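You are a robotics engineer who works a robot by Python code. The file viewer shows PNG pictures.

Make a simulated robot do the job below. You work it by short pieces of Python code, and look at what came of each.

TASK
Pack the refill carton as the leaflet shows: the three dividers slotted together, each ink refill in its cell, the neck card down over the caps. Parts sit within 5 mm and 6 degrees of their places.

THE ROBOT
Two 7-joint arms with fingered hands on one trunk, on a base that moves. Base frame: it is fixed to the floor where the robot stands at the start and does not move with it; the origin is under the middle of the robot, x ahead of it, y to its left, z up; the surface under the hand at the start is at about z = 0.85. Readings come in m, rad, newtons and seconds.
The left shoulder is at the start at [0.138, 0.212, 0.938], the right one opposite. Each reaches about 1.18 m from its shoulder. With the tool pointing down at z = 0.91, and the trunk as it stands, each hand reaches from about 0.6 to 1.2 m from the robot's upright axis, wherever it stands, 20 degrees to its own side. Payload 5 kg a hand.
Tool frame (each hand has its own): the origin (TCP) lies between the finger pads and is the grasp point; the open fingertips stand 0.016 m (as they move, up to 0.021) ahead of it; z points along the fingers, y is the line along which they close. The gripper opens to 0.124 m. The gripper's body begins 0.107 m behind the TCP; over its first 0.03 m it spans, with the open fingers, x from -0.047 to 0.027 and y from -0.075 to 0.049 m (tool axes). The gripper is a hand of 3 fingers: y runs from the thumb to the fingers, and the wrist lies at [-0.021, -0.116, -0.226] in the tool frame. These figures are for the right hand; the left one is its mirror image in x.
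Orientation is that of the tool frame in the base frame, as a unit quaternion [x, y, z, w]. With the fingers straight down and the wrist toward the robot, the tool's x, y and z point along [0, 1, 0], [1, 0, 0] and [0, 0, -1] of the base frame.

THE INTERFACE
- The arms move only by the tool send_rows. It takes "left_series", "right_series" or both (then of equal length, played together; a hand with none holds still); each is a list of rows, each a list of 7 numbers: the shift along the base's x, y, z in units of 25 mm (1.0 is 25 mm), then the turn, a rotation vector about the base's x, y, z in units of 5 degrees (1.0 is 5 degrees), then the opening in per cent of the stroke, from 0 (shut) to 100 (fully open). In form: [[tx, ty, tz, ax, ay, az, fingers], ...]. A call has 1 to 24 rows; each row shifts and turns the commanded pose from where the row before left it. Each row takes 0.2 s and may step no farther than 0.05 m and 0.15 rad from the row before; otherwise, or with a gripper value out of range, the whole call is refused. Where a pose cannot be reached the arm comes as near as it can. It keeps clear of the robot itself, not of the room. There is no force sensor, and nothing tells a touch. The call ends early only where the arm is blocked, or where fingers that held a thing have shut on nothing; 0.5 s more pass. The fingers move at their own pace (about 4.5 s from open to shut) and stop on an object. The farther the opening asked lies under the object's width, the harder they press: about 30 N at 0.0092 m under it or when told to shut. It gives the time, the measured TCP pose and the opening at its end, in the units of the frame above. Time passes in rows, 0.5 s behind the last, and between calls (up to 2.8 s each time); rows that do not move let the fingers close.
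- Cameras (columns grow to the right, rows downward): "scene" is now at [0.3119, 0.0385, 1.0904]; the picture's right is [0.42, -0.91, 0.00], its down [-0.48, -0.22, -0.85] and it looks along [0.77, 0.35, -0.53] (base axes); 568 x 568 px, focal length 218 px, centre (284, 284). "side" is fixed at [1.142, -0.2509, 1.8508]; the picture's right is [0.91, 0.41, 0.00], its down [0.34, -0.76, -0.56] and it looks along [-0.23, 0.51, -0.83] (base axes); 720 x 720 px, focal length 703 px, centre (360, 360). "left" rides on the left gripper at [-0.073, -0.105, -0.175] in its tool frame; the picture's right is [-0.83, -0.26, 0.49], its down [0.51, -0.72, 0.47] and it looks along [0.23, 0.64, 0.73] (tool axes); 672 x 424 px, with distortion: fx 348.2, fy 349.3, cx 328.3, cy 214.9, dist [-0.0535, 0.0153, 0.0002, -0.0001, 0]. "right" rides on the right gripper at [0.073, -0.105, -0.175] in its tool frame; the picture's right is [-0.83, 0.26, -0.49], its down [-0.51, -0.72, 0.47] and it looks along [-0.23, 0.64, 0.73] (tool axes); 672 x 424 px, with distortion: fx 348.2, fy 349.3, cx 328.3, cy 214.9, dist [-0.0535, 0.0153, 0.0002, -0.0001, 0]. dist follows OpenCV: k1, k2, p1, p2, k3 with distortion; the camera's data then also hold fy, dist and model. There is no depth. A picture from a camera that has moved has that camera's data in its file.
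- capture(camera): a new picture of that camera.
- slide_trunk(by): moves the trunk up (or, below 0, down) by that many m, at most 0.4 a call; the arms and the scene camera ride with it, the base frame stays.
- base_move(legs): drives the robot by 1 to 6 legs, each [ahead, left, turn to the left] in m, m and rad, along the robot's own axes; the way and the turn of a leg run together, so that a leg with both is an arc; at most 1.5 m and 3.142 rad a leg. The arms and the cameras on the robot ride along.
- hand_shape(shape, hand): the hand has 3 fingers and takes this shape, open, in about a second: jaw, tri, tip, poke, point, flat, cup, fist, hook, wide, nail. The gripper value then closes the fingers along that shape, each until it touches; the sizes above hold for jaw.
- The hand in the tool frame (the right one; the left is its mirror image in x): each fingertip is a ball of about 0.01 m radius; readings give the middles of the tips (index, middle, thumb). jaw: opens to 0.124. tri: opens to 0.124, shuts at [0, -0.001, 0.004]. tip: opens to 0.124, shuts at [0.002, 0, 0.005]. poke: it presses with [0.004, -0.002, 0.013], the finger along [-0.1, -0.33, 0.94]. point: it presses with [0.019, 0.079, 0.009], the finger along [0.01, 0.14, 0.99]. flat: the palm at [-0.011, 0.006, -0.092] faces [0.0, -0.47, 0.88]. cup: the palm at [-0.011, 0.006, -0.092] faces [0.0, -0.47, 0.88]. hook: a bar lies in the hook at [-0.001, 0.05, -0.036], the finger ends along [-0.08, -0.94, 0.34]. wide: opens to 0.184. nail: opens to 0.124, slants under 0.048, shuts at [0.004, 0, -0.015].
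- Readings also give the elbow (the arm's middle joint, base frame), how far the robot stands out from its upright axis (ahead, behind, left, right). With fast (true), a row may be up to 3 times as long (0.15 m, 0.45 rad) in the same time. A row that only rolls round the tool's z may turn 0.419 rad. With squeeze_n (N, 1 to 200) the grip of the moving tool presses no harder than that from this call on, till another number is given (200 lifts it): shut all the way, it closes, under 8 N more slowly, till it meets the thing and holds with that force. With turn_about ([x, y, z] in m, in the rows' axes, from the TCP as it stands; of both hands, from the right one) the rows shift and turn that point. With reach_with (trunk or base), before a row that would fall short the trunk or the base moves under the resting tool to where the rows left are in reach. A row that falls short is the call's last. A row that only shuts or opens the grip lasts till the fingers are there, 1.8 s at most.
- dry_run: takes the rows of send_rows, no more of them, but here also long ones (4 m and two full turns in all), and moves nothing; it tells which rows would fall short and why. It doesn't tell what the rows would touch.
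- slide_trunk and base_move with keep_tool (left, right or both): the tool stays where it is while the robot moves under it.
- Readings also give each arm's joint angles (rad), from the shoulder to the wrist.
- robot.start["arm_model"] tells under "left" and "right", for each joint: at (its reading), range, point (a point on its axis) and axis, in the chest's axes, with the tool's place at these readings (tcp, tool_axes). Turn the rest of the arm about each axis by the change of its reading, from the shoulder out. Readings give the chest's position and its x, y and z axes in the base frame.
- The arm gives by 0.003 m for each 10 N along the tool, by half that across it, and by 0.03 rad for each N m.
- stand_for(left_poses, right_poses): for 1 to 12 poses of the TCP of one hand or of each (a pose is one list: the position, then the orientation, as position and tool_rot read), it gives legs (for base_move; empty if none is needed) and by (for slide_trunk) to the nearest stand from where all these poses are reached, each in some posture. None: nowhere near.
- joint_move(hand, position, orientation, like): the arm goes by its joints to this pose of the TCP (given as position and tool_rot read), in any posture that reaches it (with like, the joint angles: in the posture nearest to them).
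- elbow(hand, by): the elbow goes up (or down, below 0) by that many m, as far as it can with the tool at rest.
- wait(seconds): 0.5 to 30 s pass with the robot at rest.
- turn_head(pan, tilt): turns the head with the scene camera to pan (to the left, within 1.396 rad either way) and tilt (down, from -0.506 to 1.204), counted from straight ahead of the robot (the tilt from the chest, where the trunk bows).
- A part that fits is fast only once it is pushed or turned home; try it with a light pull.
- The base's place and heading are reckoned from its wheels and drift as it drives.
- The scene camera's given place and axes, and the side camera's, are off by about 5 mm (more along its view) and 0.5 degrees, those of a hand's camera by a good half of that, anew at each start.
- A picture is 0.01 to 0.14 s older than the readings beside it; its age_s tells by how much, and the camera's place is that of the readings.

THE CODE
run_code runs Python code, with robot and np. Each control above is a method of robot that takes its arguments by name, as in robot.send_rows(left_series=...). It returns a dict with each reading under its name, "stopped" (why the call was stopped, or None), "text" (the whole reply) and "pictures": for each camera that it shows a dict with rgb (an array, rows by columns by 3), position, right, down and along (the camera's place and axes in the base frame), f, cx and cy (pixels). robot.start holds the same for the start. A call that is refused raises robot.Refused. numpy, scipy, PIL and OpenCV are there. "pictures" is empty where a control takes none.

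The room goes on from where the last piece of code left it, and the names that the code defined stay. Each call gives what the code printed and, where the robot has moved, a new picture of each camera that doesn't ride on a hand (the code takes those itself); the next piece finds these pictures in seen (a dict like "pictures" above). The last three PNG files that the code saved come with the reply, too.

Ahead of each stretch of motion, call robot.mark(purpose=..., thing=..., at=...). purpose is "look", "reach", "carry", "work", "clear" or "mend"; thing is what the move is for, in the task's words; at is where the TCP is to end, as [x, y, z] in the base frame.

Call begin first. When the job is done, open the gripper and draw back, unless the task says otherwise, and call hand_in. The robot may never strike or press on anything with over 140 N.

Request:
begin()

```text
The code runs in /workdir/runs/start0.
t: 0.0
left_position: [0.6958, 0.3852, 1.1005]
left_tool_rot: [0.707, 0.707, 0.0, 0.0]
left_opening: 0.1237
left_shape: jaw
left_fingertips: [[-0.0089, 0.0706, 0.0041], [0.016, 0.0711, 0.0051], [-0.0002, -0.0716, 0.0019]]
left_joint angles: [2.34, 1.016, -0.625, 1.827, 1.333, -2.011, 0.604]
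left_elbow: [0.4101, 0.6098, 0.9708]
right_position: [0.7358, -0.1571, 1.1275]
right_tool_rot: [0.708, 0.707, 0.0, 0.0]
right_opening: 0.1237
right_shape: jaw
right_fingertips: [[0.0092, 0.0712, 0.0039], [-0.0171, 0.072, 0.0053], [-0.0001, -0.0717, 0.0016]]
right_joint angles: [2.562, 0.667, -0.908, 1.778, 1.309, -2.011, 0.946]
right_elbow: [0.5156, -0.4859, 1.0502]
trunk travel left (down, up): [-0.136, 0.427]
robot x, y, heading: [0.0026, -0.0005, -0.005]
stands out: [0.831, 0.306, 0.703, 0.581]
chest position: [0.1237, -0.0002, 0.9508]
chest axes: [[0.725, 0.0, -0.6888], [0.0, 1.0, 0.0], [0.6888, 0.0, 0.725]]
head pan, tilt: [0.428, 0.553]
at 0 s; pictures: scene, side
```

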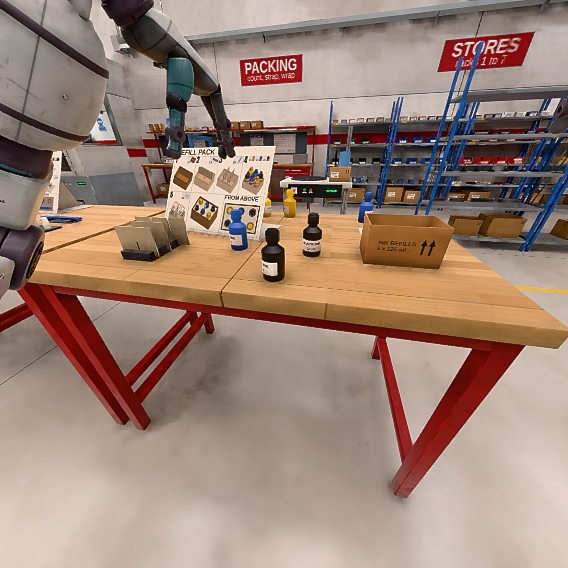

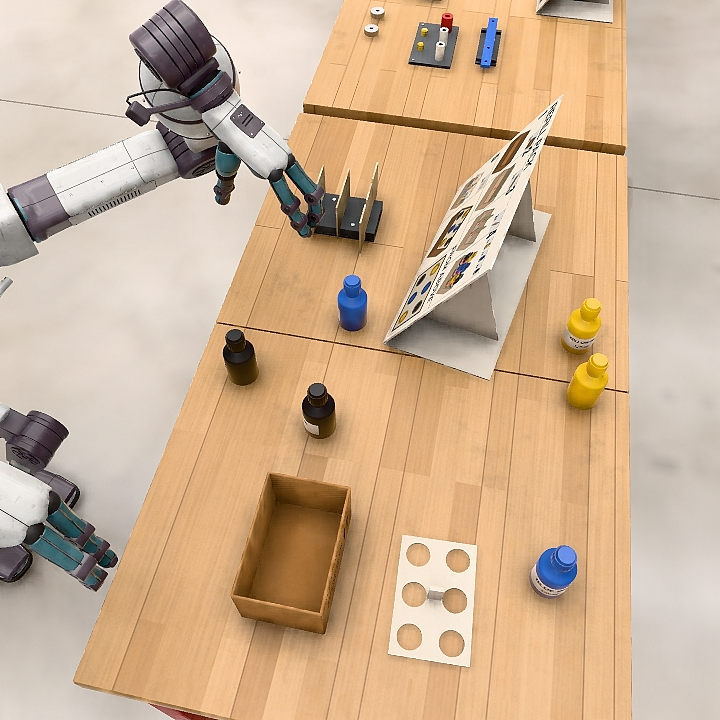

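```python
from PIL import Image
import cv2, json
print(robot.start.keys())
print(robot.start['arm_model'])
P={}
for c in ['scene','side','left','right']:
    r=robot.capture(camera=c)
    P[c]=r['pictures'][c]
    print(c,{k:v for k,v in P[c].items() if k!='rgb'})
    Image.fromarray(P[c]['rgb']).save(f'{c}0.png')
def crop(p,box,s,name):
    im=Image.fromarray(p['rgb'] if isinstance(p,dict) else p).crop(box)
    im=im.resize((int(im.width*s),int(im.height*s)),Image.LANCZOS); im.save(name)
crop(P['scene'],(150,135,290,255),7,'a.png')
```

```text
dict_keys(['stopped', 'text', 't', 'left_position', 'left_tool_rot', 'left_opening', 'left_shape', 'left_fingertips', 'left_joint angles', 'left_elbow', 'right_position', 'right_tool_rot', 'right_opening', 'right_shape', 'right_fingertips', 'right_joint angles', 'right_elbow', 'trunk travel left (down, up)', 'robot x, y, heading', 'stands out', 'chest position', 'chest axes', 'head pan, tilt', 'pictures', 'arm_model'])
{'left': {'at': [2.33979, 1.01613, -0.62413, 1.82719, 1.33413, -2.0101, 0.60388], 'range': [[-1.15192, 2.96706], [-0.40143, 2.56563], [-2.56563, 2.56563], [0.03491, 2.51327], [-2.86234, 2.86234], [-2.00713, 2.00713], [-3.00197, 3.00197]], 'point': [[0.02, 0.1279, 0.0], [0.02, 0.2117, 0.0], [0.0743, 0.3337, 0.0526], [0.1936, 0.6073, 0.2085], [0.163, 0.5615, 0.3435], [0.0739, 0.4074, 0.5854], [0.1282, 0.4074, 0.5763]], 'axis': [[0.0, -1.0, 0.0], [-0.6954, 0.0, 0.7187], [-0.3785, -0.8501, -0.3662], [0.9021, -0.4274, 0.0598], [0.2965, 0.5133, -0.8053], [-0.0934, -0.8237, -0.5594], [-0.9863, -0.0001, 0.1648]], 'slides': [False, False, False, False, False, False, False], 'tcp': [0.3132, 0.386, 0.5016], 'tool_axes': [[-0.0003, 1.0, -0.0008], [0.7252, 0.0007, 0.6885], [0.6885, -0.0004, -0.7252]]}, 'right': {'at': [2.56162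, 0.66637, -0.9074, 1.77849, 1.30952, -2.0101, 0.94527], 'range': [[-1.15192, 2.96706], [-0.40143, 2.56563], [-2.56563, 2.56563], [0.03491, 2.51327], [-2.86234, 2.86234], [-2.00713, 2.00713], [-3.00197, 3.00197]], 'point': [[0.02, -0.128, 0.0], [0.02, -0.2117, 0.0], [0.0818, -0.3004, 0.0944], [0.2171, -0.4852, 0.3413], [0.1836, -0.3987, 0.4538], [0.0839, -0.1784, 0.6319], [0.1382, -0.1784, 0.6228]], 'axis': [[0.0, -1.0, 0.0], [0.8365, 0.0, -0.548], [0.4307, -0.6181, 0.6576], [-0.8677, -0.4841, 0.1133], [-0.3318, 0.7335, 0.5932], [0.1335, -0.586, 0.7993], [0.9863, -0.0002, -0.1649]], 'slides': [False, False, False, False, False, False, False], 'tcp': [0.3232, -0.1571, 0.5481], 'tool_axes': [[0.0003, 1.0, 0.0004], [0.7253, -0.0005, 0.6885], [0.6885, 0.0001, -0.7253]]}}
scene {'position': array([0.3119, 0.0385, 1.0904]), 'right': array([ 0.4152, -0.9097,  0.    ]), 'down': array([-0.4787, -0.2185, -0.8504]), 'along': array([ 0.7736,  0.3531, -0.5262]), 'f': 218.5, 'cx': 284.0, 'cy': 284.0, 'age_s': 0.041}
side {'position': array([ 1.142 , -0.2509,  1.8508]), 'right': array([0.9111, 0.4121, 0.    ]), 'down': array([ 0.3425, -0.7573, -0.5561]), 'along': array([-0.2292,  0.5067, -0.8311]), 'f': 702.8, 'cx': 360.0, 'cy': 360.0, 'age_s': 0.019}
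left {'position': array([0.5897, 0.3128, 1.2748]), 'right': array([-0.2608, -0.8302, -0.4927]), 'down': array([-0.7222,  0.5065, -0.4712]), 'along': array([ 0.6407,  0.233 , -0.7316]), 'f': 348.2, 'cx': 328.3, 'cy': 214.9, 'fy': 349.3, 'dist': array([-0.0535,  0.0153,  0.0002, -0.0001,  0.    ]), 'model': 'radial', 'age_s': 0.024}
right {'position': array([ 0.6311, -0.0851,  1.3016]), 'right': array([ 0.261 , -0.8305,  0.4921]), 'down': array([-0.7224, -0.5062, -0.471 ]), 'along': array([ 0.6403, -0.2326, -0.732 ]), 'f': 348.2, 'cx': 328.3, 'cy': 214.9, 'fy': 349.3, 'dist': array([-0.0535,  0.0153,  0.0002, -0.0001,  0.    ]), 'model': 'radial', 'age_s': 0.038}
at 0 s; pictures: left0.png, right0.png, a.png
```

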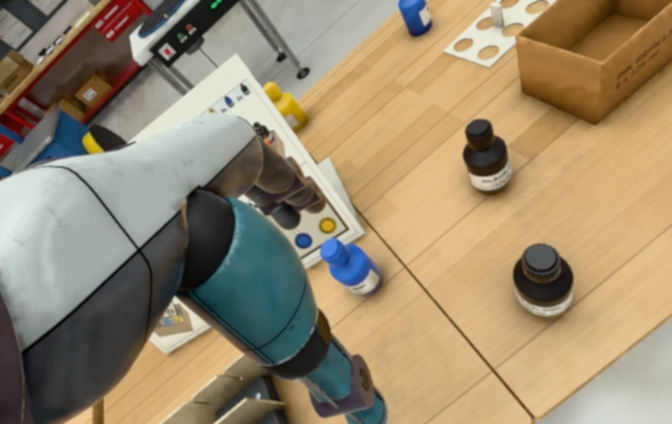

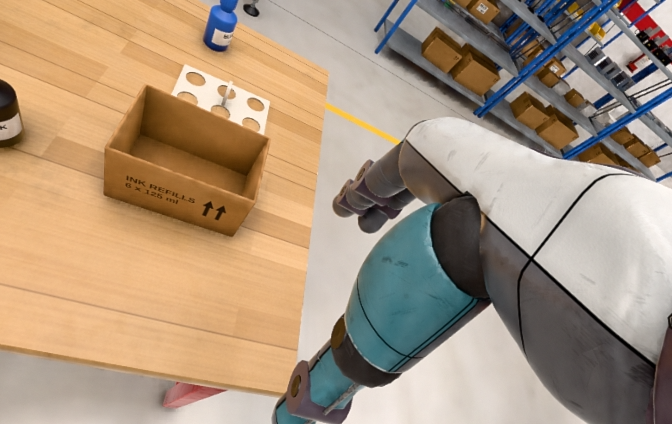

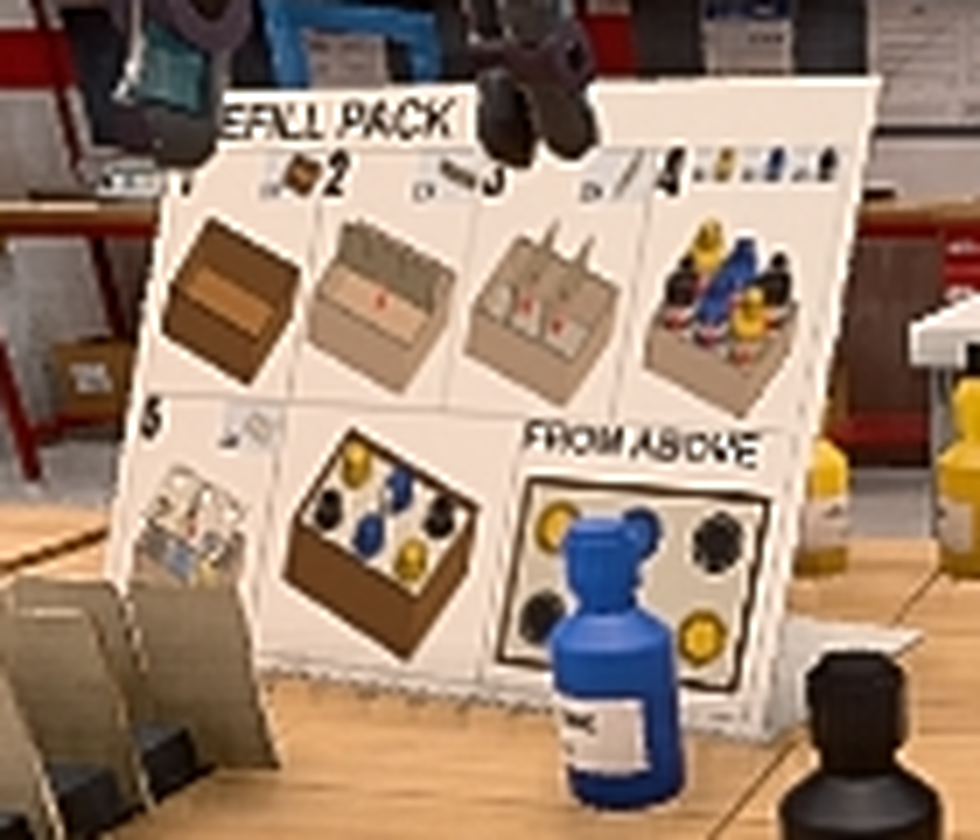

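```python
crop(P['side'],(280,140,420,280),7,'a.png')
crop(P['scene'],(105,205,205,270),10,'b.png')
crop(P['side'],(210,450,500,690),4,'c.png')
```

```text
at 0 s; pictures: a.png, b.png, c.png
```

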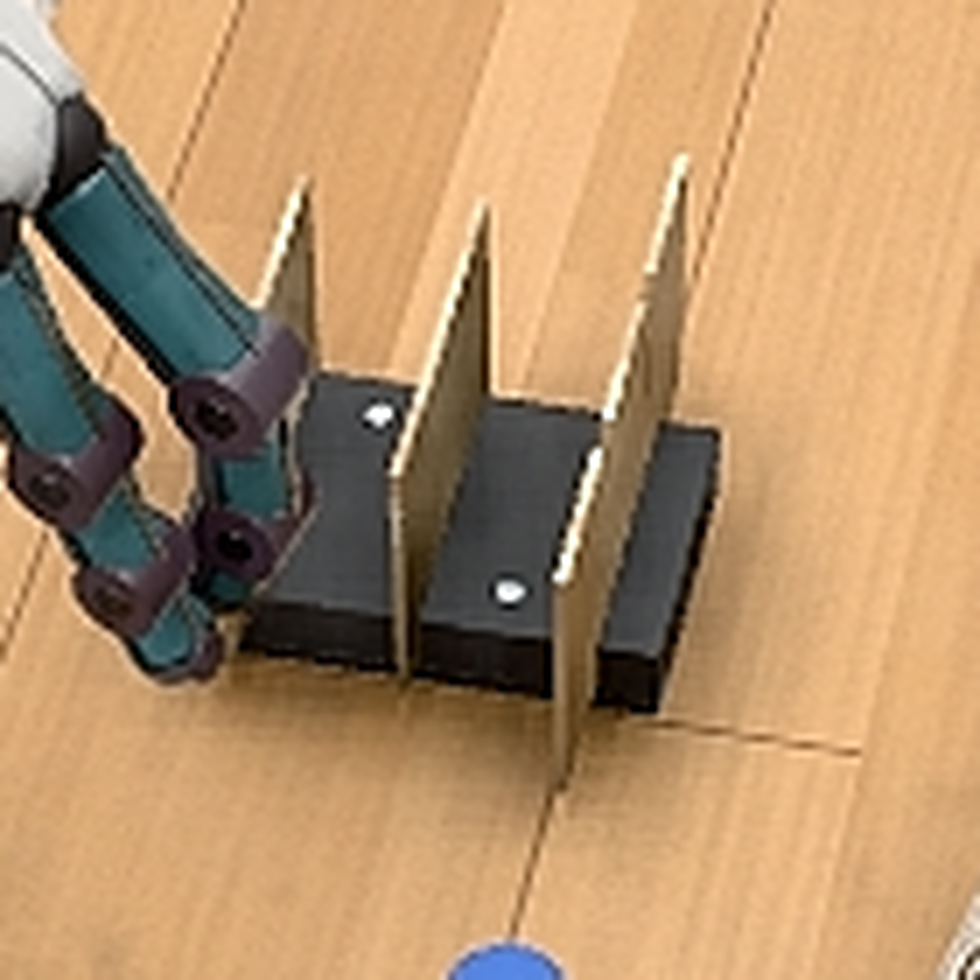

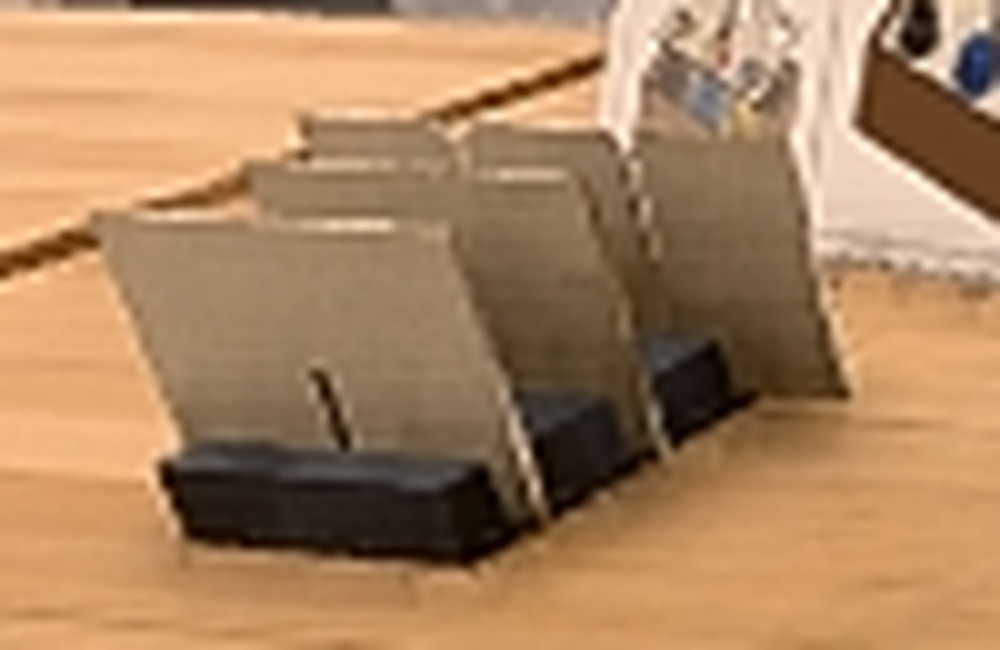

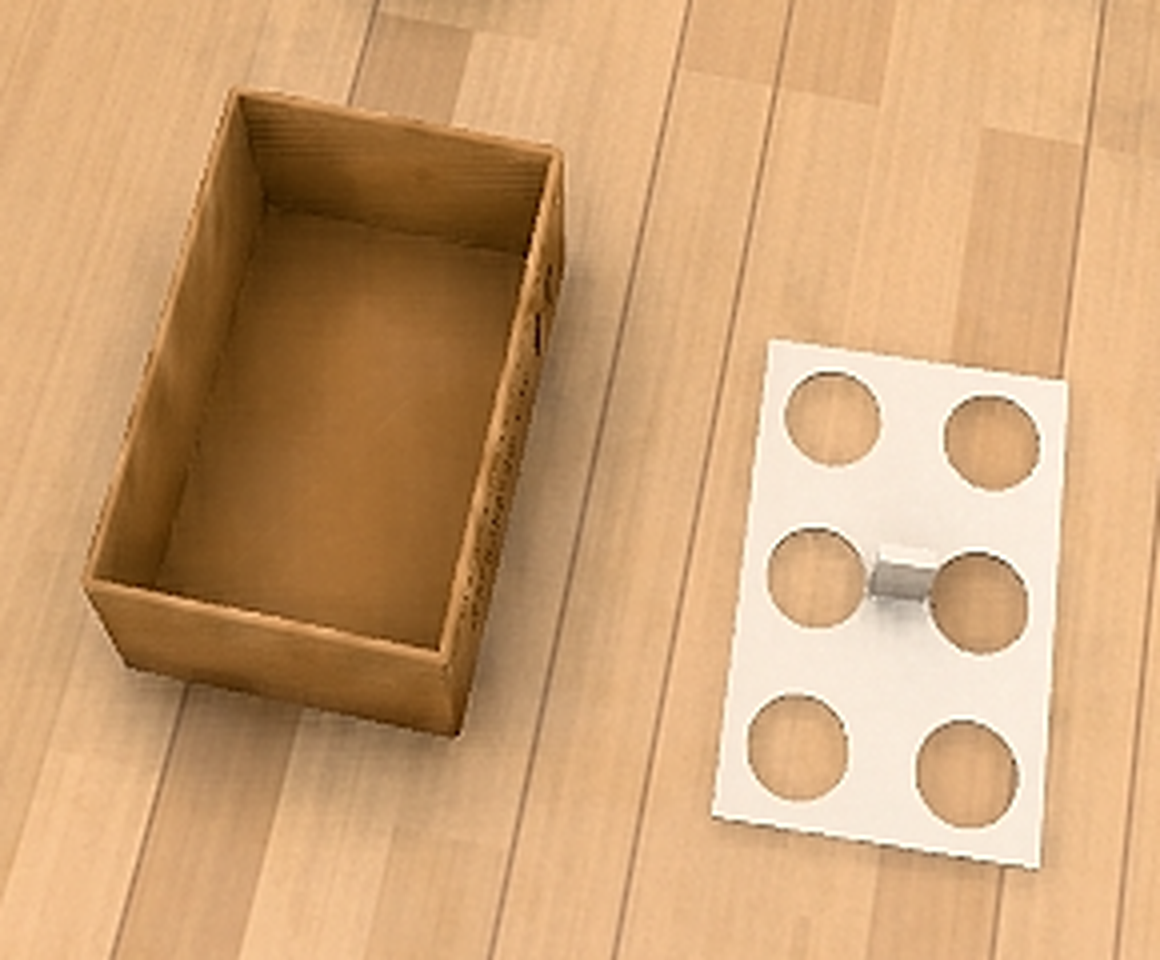

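```python
from scipy.spatial.transform import Rotation as Rot
from scipy.optimize import least_squares
from PIL import ImageDraw
np.set_printoptions(precision=4,suppress=True,linewidth=150)
def Kd(p):
    K=np.array([[p['f'],0,p['cx']],[0,p.get('fy',p['f']),p['cy']],[0,0,1.]])
    return K,np.array(p.get('dist',np.zeros(5)),float)
def Rc(p): 
    M=np.array([p['right'],p['down'],p['along']],float).T
    u,s,vt=np.linalg.svd(M); return u@vt
def ray(p,uv):
    K,d=Kd(p)
    n=cv2.undistortPoints(np.array([[uv]],float),K,d)[0,0]
    v=Rc(p)@np.array([n[0],n[1],1.]); return np.array(p['position']),v/np.linalg.norm(v)
def onz(p,uv,z):
    o,v=ray(p,uv); return o+v*(z-o[2])/v[2]
def proj(p,X):
    K,d=Kd(p); X=np.atleast_2d(np.array(X,float))
    Xc=(X-p['position'])@Rc(p)
    uv,_=cv2.projectPoints(Xc,np.zeros(3),np.zeros(3),K,d); return uv[:,0,:]
def tri(obs):
    A=np.zeros((3,3));b=np.zeros(3)
    for p,uv in obs:
        o,v=ray(p,uv);M=np.eye(3)-np.outer(v,v);A+=M;b+=M@o
    X=np.linalg.solve(A,b)
    return X,[np.round(proj(p,X)[0]-uv,1) for p,uv in obs]
def cap(c,n=1):
    ps=[robot.capture(camera=c)['pictures'][c] for i in range(n)]
    p=dict(ps[-1]); p['rgb']=np.mean([q['rgb'].astype(float) for q in ps],0).round().astype(np.uint8); return p
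def zoom(p,box,s,name,lines=(),pts=(),grid=10,gamma=1.0):
    a=p['rgb']
    if gamma!=1: a=(255*(a/255.)**gamma).astype(np.uint8)
    im=Image.fromarray(a).crop(box); im=im.resize((int(im.width*s),int(im.height*s)),Image.BICUBIC)
    d=ImageDraw.Draw(im)
    f=lambda uv:((uv[0]-box[0]+.5)*s,(uv[1]-box[1]+.5)*s)
    if grid:
        for u in range((box[0]//grid+1)*grid,box[2],grid):
            x=f((u,0))[0]; d.line([(x,0),(x,8)],fill=(0,255,0)); d.text((x+2,8),str(u),fill=(0,90,0))
        for v in range((box[1]//grid+1)*grid,box[3],grid):
            y=f((0,v))[1]; d.line([(0,y),(8,y)],fill=(0,255,0)); d.text((10,y-5),str(v),fill=(0,90,0))
    for L in lines:
        L=np.array(L); Q=np.concatenate([np.linspace(L[i],L[i+1],8) for i in range(len(L)-1)])
        d.line([f(uv) for uv in proj(p,Q)],fill=(0,255,255),width=1)
    for X in pts:
        x,y=f(proj(p,X)[0] if len(X)==3 else X); d.ellipse([x-3,y-3,x+3,y+3],outline=(255,0,0))
    im.save(name)
import time
t0=time.time()
P={c:cap(c,4) for c in ['scene','side','left','right']}
print(time.time()-t0)
P0=dict(P)
zoom(P['right'],(90,50,290,250),5,'a.png')
zoom(P['left'],(430,0,672,140),5,'b.png')
zoom(P['scene'],(345,185,465,280),9,'c.png')
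```

```text
14.802640676498413
at 0 s; pictures: a.png, b.png, c.png
```

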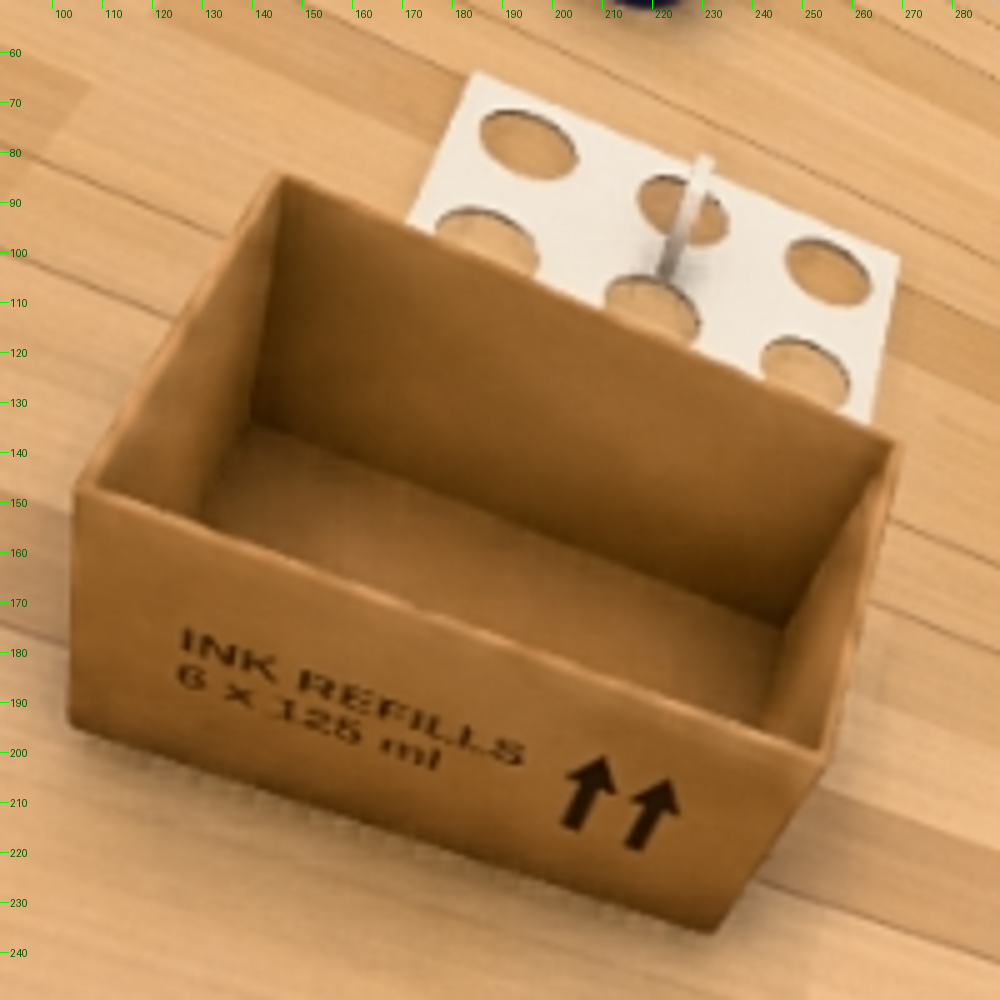

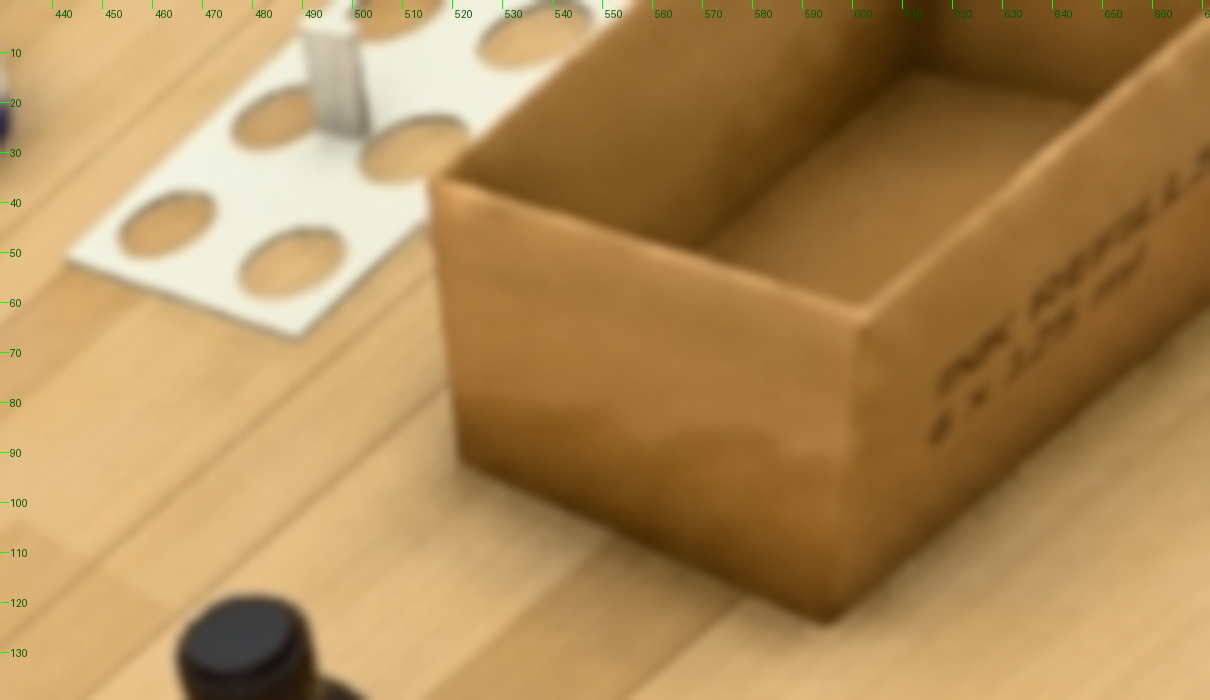

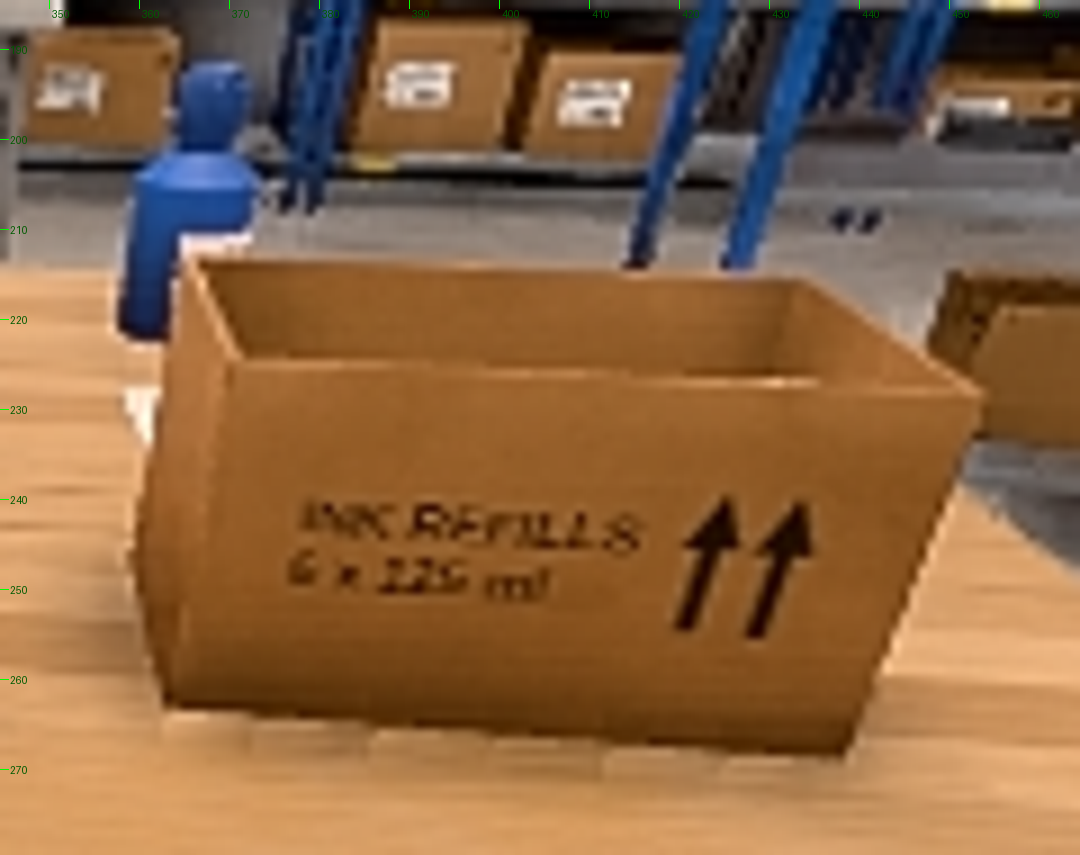

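```python
zoom(P['side'],(200,260,400,450),5,'a.png')
zoom(P['left'],(300,100,600,330),4,'b.png')
zoom(P['scene'],(215,180,335,290),9,'c.png')
```

```text
at 0 s; pictures: a.png, b.png, c.png
```

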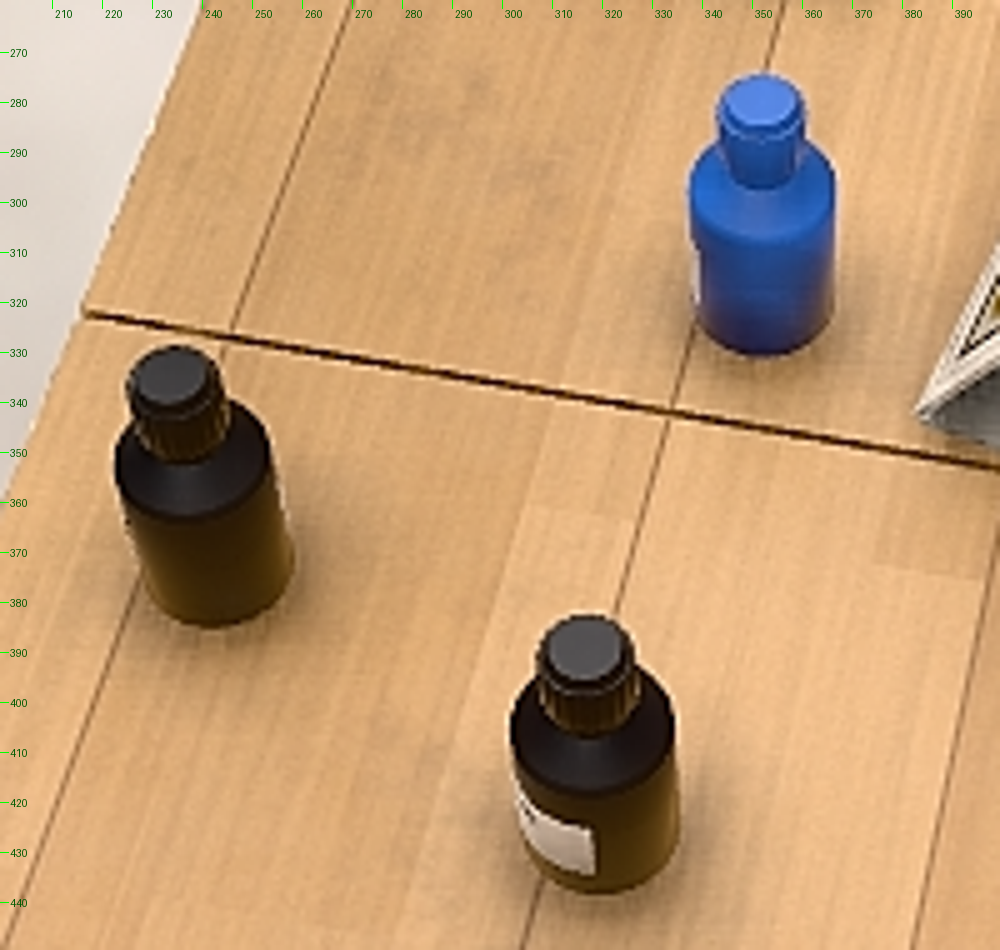

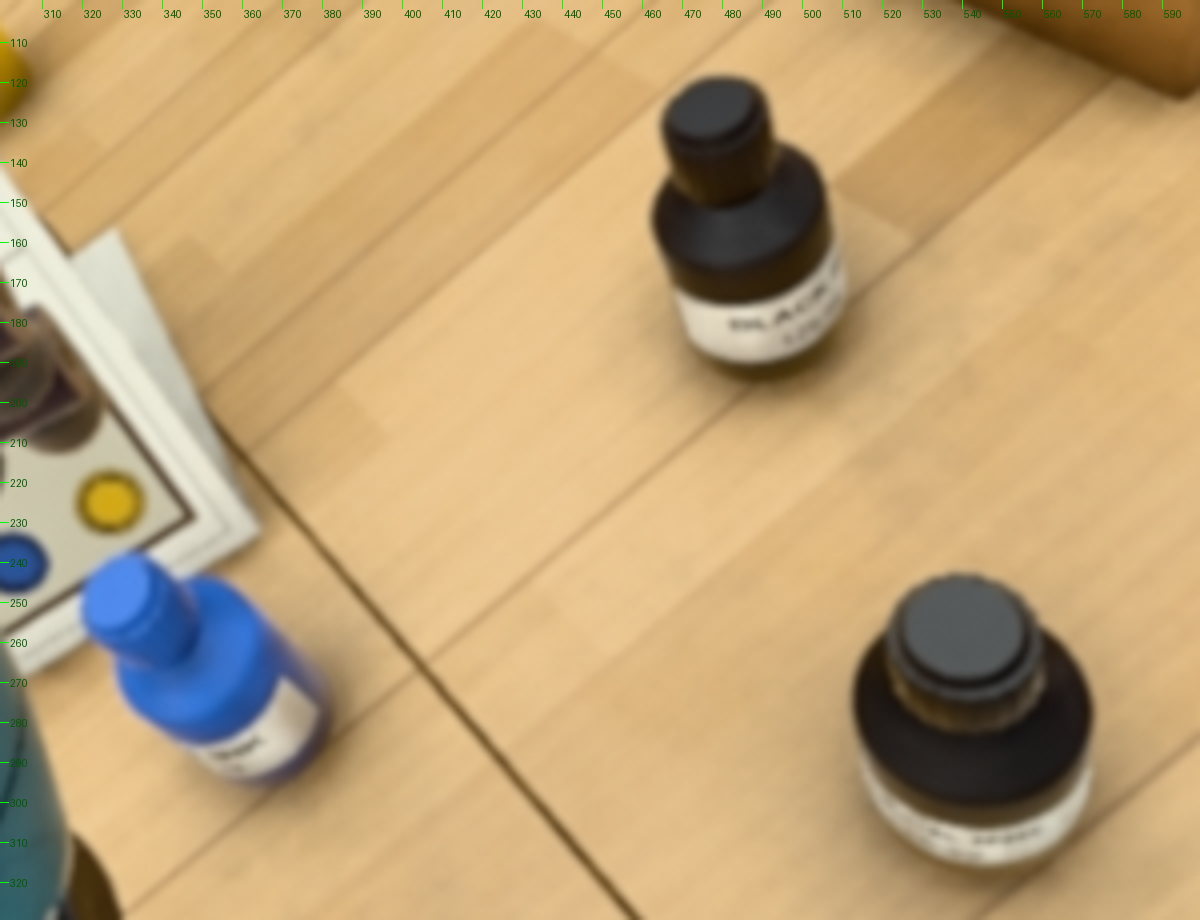

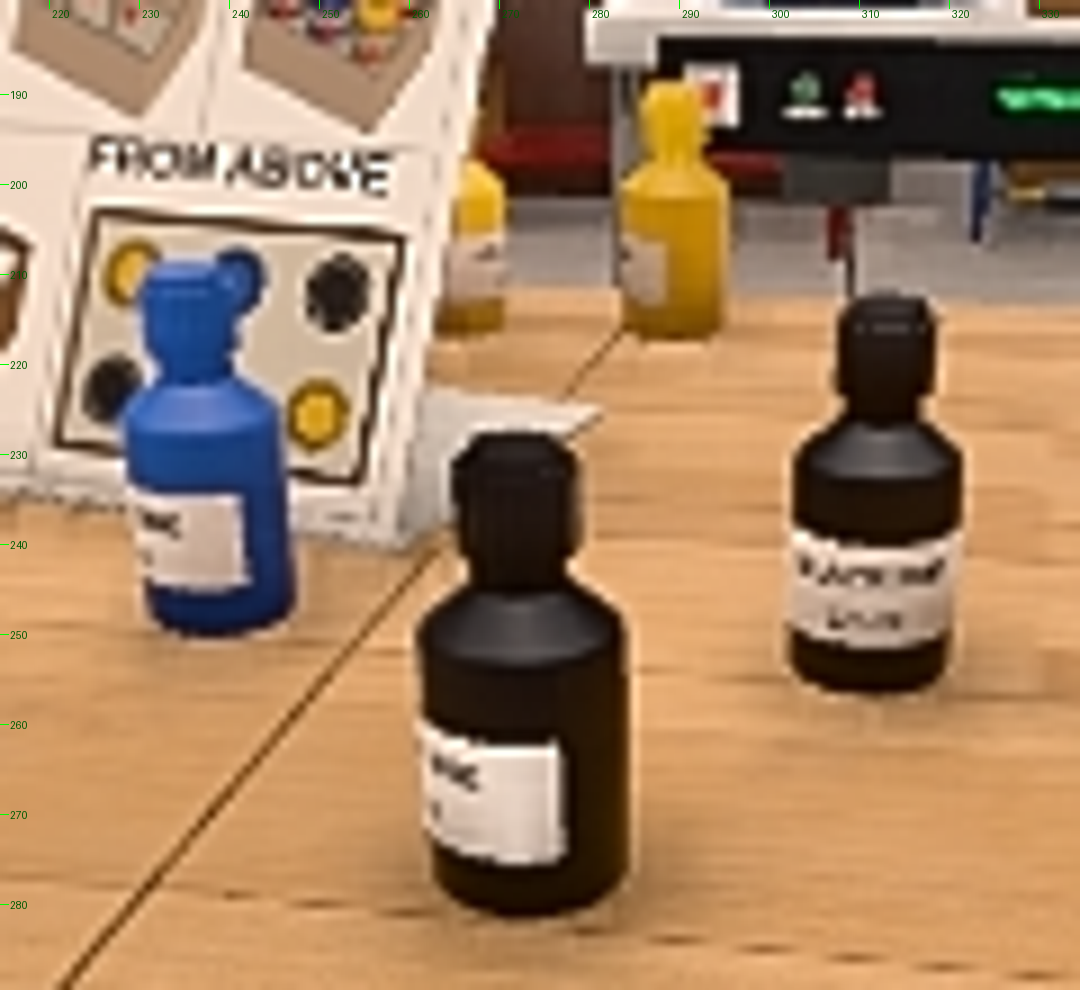

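```python
zoom(P['side'],(510,285,640,610),4,'a.png')
zoom(P['left'],(140,330,320,424),6,'b.png')
zoom(P['scene'],(105,205,205,270),11,'c.png')
```

```text
at 0 s; pictures: a.png, b.png, c.png
```

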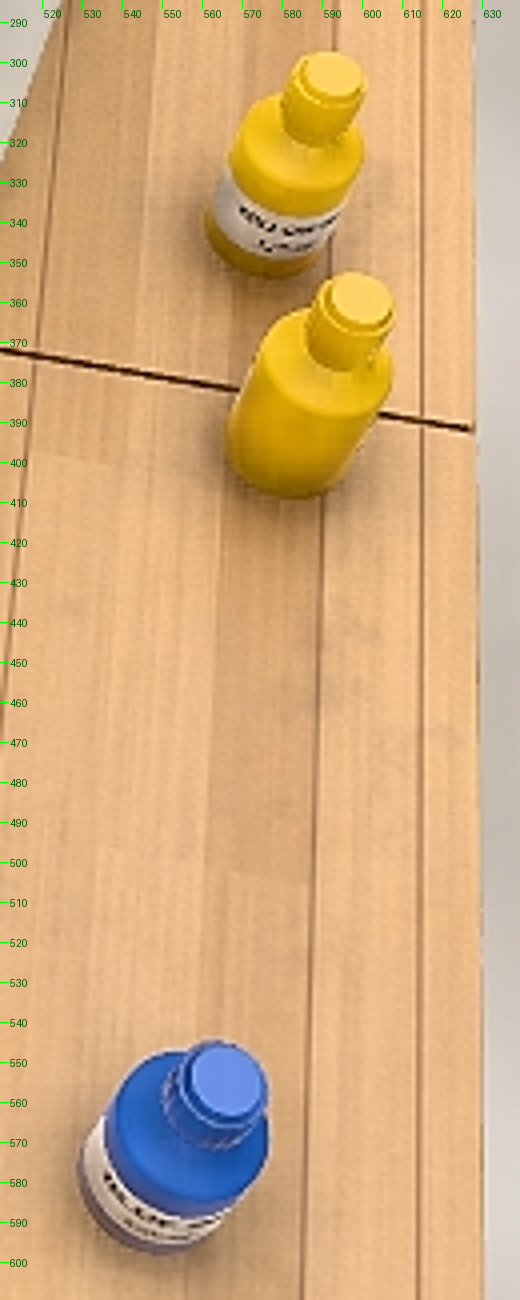

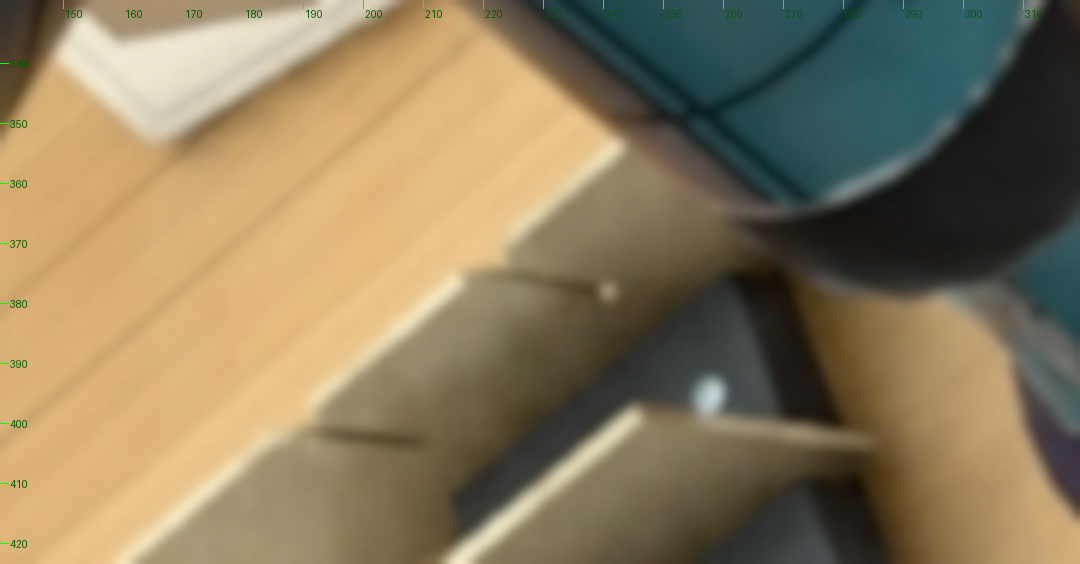

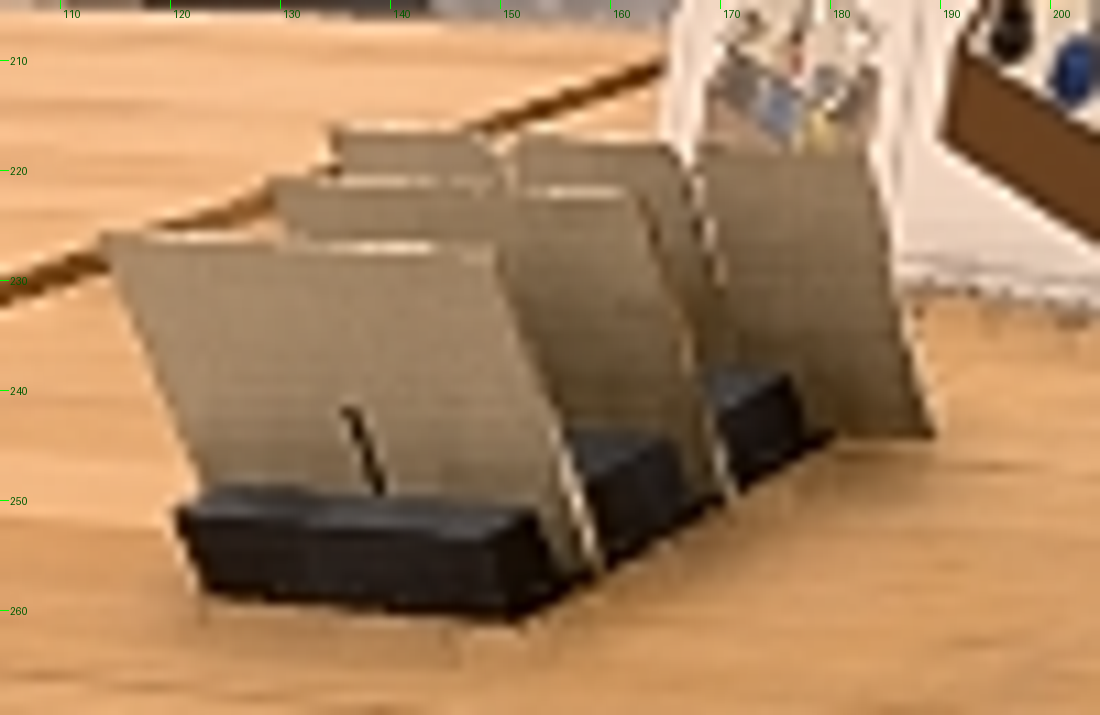

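```python
OB={
'cNLt':dict(right=(104.7,146.5),left=(601.7,64.3),scene=(370.5,225.05),side=(267.25,471.25)),
'cFLt':dict(right=(145.5,83.3),left=(515.1,35.3),scene=(364.9,213.05),side=(350.75,486.25)),
'cFRt':dict(right=(270.7,137.9),scene=(434.05,215.5),side=(321.75,614.5)),
'cNRt':dict(right=(255.5,201.9),scene=(453.9,228.2),side=(230.25,595.25)),
'cNLb':dict(right=(103.1,193.9),left=(595.3,125.1),scene=(362.6,263.2)),
'cNRb':dict(right=(231.9,236.5),scene=(438.5,268.5),side=(241.25,616.25)),
'kFL':dict(right=(184.1,63.5),left=(442.5,51.1),side=(476.25,544.75)),
'kFR':dict(right=(269.7,101.1),side=(469,666)),
'kNL':dict(left=(488.9,66.9),side=(402.25,534.5)),
'blueN':dict(side=(351.9,279.5),left=(328.5,246.75),scene=(234.9,209.3)),
'blackA':dict(side=(233.7,334.3),left=(540.5,256.25),scene=(271.9,229.2)),
'blackB':dict(side=(316.5,388.9),left=(477.5,126),scene=(313.3,213.3)),
'yelN':dict(side=(599.25,358.5),scene=(289.4,189.05)),
'blueF':dict(side=(566,554.5),scene=(368.4,192.05)),
'LtR':dict(side=(359.8,222.1),scene=(183.2,217.9)),
'LtL':dict(side=(376.9,161.9),scene=(134.5,216.1)),
'LbR':dict(side=(359.6,252.1),scene=(189.7,244.3)),
'MtR':dict(side=(336.1,206.9),scene=(162,221.8),left=(246.2,397.5)),
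'MtL':dict(side=(348.6,168.5),scene=(128.9,220.9)),
'MbR':dict(side=(337.1,236.6),scene=(171.4,249.7),left=(285.8,403.2)),
'NtL':dict(side=(322.9,165.1),scene=(113.6,225.8)),
'screwR':dict(side=(352.2,224.1),left=(257.8,395.3)),
}
for k,o in OB.items():
    print(k,*tri([(P0[c],uv) for c,uv in o.items()]))
def adj(p,d):
    # d: translation and rotation in the camera's own axes
    q=dict(p);R=Rc(p);q['position']=np.array(p['position'])+R@d[:3]
    R2=R@Rot.from_rotvec(d[3:]).as_matrix();q['right'],q['down'],q['along']=R2.T;return q
cams=['scene','side','left','right']
SIG={'scene':[.004,.004,.007,.006,.006,.006],'side':[.004,.004,.007,.006,.006,.006],'left':[.002,.002,.004,.0035,.0035,.0035],'right':[.002,.002,.004,.0035,.0035,.0035]}
names=list(OB)
X0=np.array([tri([(P0[c],uv) for c,uv in OB[k].items()])[0] for k in names])
def res(x):
    C={c:adj(P0[c],x[6*i:6*i+6]) for i,c in enumerate(cams)};X=x[24:].reshape(-1,3);r=[]
    for k,Xi in zip(names,X):
        for c,uv in OB[k].items(): r+=list((proj(C[c],Xi)[0]-uv)/0.5)
    for i,c in enumerate(cams): r+=list(x[6*i:6*i+6]/SIG[c])
    return np.array(r)
s=least_squares(res,np.r_[np.zeros(24),X0.ravel()],x_scale=0.003)
print(s.cost); print(s.x[:24].reshape(4,6))
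D={c:s.x[6*i:6*i+6] for i,c in enumerate(cams)}
W=dict(zip(names,s.x[24:].reshape(-1,3)))
for k in W: print(k,W[k])
```

```text
cNLt [0.8562 0.0706 0.944 ] [array([-3.4,  1. ]), array([4.1, 0.1]), array([-2.1, -2.4]), array([1.2, 5.4])]
cFLt [0.9709 0.0967 0.9438] [array([-3.1, -0.5]), array([2.2, 1.2]), array([-1.5, -2.2]), array([0.1, 6.2])]
cFRt [ 1.0071 -0.0738  0.9451] [array([-2.6,  0.8]), array([-1.4, -1.7]), array([-2. ,  5.7])]
cNRt [ 0.8922 -0.0997  0.9472] [array([-3.2,  1.4]), array([-1.4, -2. ]), array([-1.5,  5. ])]
cNLb [0.8626 0.0682 0.8384] [array([2.4, 0.9]), array([1. , 0.5]), array([-1.2, -0.6])]
cNRb [ 0.8919 -0.1008  0.8483] [array([-1.6,  1.3]), array([-2.1, -1.6]), array([-1.9,  4.2])]
kFL [1.1555 0.1305 0.8507] [array([-2.4, -2.1]), array([ 1.3, -0.2]), array([0.4, 2.4])]
kFR [ 1.1986 -0.0308  0.8526] [array([-1.4, -1.5]), array([-1.3,  2.8])]
kNL [1.0503 0.1033 0.8528] [array([ 0.4, -0. ]), array([ 0.3, -0.2])]
blueN [0.8227 0.4272 0.9549] [array([1.2, 5.1]), array([1.4, 2.6]), array([-2.1, -2.8])]
blackA [0.7005 0.2487 0.9563] [array([0.6, 5.1]), array([1.9, 3.2]), array([-2.5, -3.1])]
blackB [0.8616 0.2131 0.956 ] [array([0.2, 4.9]), array([1.9, 2.2]), array([-2.1, -2.6])]
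yelN [1.2308 0.4411 0.9504] [array([-0.7,  6.1]), array([-1.8, -1.4])]
blueF [1.2628 0.1231 0.952 ] [array([-1.7,  5. ]), array([-1.6, -0.8])]
LtR [0.769  0.5762 0.9265] [array([0.7, 5.3]), array([-3.1, -2.2])]
LtL [0.7327 0.7397 0.9234] [array([1.3, 5.5]), array([-3.6, -2.4])]
LbR [0.7682 0.5755 0.8463] [array([0.4, 5.5]), array([-3.1, -2.1])]
MtR [0.7149 0.5941 0.9277] [array([1.7, 4.8]), array([-2.5, -2.6]), array([0.5, 2.8])]
MtL [0.6898 0.7012 0.9234] [array([1.2, 4.9]), array([-3.6, -2.3])]
MbR [0.7148 0.5933 0.8477] [array([1.5, 5.7]), array([-3.4, -2.7]), array([1.3, 1.7])]
NtL [0.6406 0.6895 0.9241] [array([1.3, 4.7]), array([-3.8, -2.3])]
screwR [0.7324 0.6164 0.8801] [array([-0.5,  1. ]), array([-1.6,  0.1])]
19.60720492929729
[[-0.0012 -0.0027 -0.0009  0.0085 -0.0057  0.0059]
 [ 0.0005  0.0055 -0.0028 -0.0032  0.0015 -0.0028]
 [ 0.0002  0.     -0.001  -0.0004  0.0043 -0.0007]
 [-0.001   0.     -0.0019  0.0019  0.0019 -0.0023]]
cNLt [0.8583 0.0698 0.9441]
cFLt [0.973  0.0955 0.9445]
cFRt [ 1.0126 -0.0746  0.945 ]
cNRt [ 0.8975 -0.1012  0.9463]
cNLb [0.8581 0.0697 0.8454]
cNRb [ 0.8976 -0.1019  0.8456]
kFL [1.1601 0.1281 0.8467]
kFR [ 1.2057 -0.0328  0.8472]
kNL [1.056  0.0975 0.8462]
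blueN [0.8237 0.4251 0.957 ]
blackA [0.7021 0.2468 0.9571]
blackB [0.8641 0.2113 0.9567]
yelN [1.2337 0.4397 0.9566]
blueF [1.2682 0.1215 0.9564]
LtR [0.7709 0.5726 0.9312]
LtL [0.7341 0.7339 0.9295]
LbR [0.7707 0.5727 0.8512]
MtR [0.7153 0.5894 0.9316]
MtL [0.6914 0.6955 0.929 ]
MbR [0.715  0.5898 0.8517]
NtL [0.6423 0.6834 0.9295]
screwR [0.7341 0.6195 0.8685]
at 0 s; pictures: none, as the robot has not moved
```

```python
C0={c:adj(P0[c],D[c]) for c in cams}
W['yelF']=onz(C0['side'],(592.25,302.75),0.9567); print(W['yelF'])
print('leaf TR',tri([(C0['side'],(493,268)),(C0['scene'],(275.3,145.3)),(C0['left'],(237,54))]))
print('leaf BR',onz(C0['side'],(383,342),0.845),'base',onz(C0['side'],(490,379),0.845),onz(C0['side'],(551,214),0.845))
print('leaf TL',onz(C0['side'],(562,95),1.09))
print('table',onz(C0['side'],(74,682),0.845),onz(C0['side'],(216,322),0.845),onz(C0['side'],(298,113),0.845))
def Rtool(yaw,pitch=0,roll=0):
    # yaw: heading of tool y; pitch about tool x; roll about tool y (deg)
    R0=Rot.from_matrix(np.array([[0,1,0],[1,0,0],[0,0,-1.]]).T)
    return Rot.from_euler('z',yaw,degrees=True)*R0*Rot.from_euler('x',pitch,degrees=True)*Rot.from_euler('y',roll,degrees=True)
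def pose(p,*a): return list(map(float,p))+list(map(float,Rtool(*a).as_quat()))
LP=[pose((.7525,.653,.92),13),pose((.654,.63,.92),13),pose((.654,.63,1.05),13),pose((.935,0,.92),13),pose((.935,0,1.05),13),pose((.941,-.03,.92),-77),pose((.941,-.03,1.05),-77),pose((.702,.247,.95),0),pose((.702,.247,1.08),0)]
RP=[pose((1.2,.52,.95),60),pose((1.2,.52,1.08),60),pose((1.268,.12,.95),30),pose((1.13,.03,.88),105),pose((.935,0,.96),103),pose((.935,0,1.03),103)]
for a in [dict(left_poses=LP),dict(right_poses=RP),dict(left_poses=LP,right_poses=RP)]:
    try: print(robot.stand_for(**a)['text'])
    except Exception as e: print(e)
```

```text
[1.1971 0.5422 0.9567]
leaf TR (array([1.0474, 0.4073, 1.1091]), [array([-0.6,  0.8]), array([0. , 0.3]), array([-1.5, -0.5])])
leaf BR [0.8923 0.4041 0.845 ] base [1.0868 0.409  0.845 ] [1.0733 0.8294 0.845 ]
leaf TL [1.0286 0.8526 1.09  ]
table [ 0.7394 -0.266   0.845 ] [0.6046 0.3205 0.845 ] [0.4704 0.9    0.845 ]
legs: [[0.15, 0.0, 0.0]]
by: 0.0
legs: [[0.45, 0.3, 0.0]]
by: 0.1
legs: [[0.375, 0.0, 0.0], [0.0, 0.0, 1.047]]
by: 0.4
at 0 s; pictures: scene, side
```

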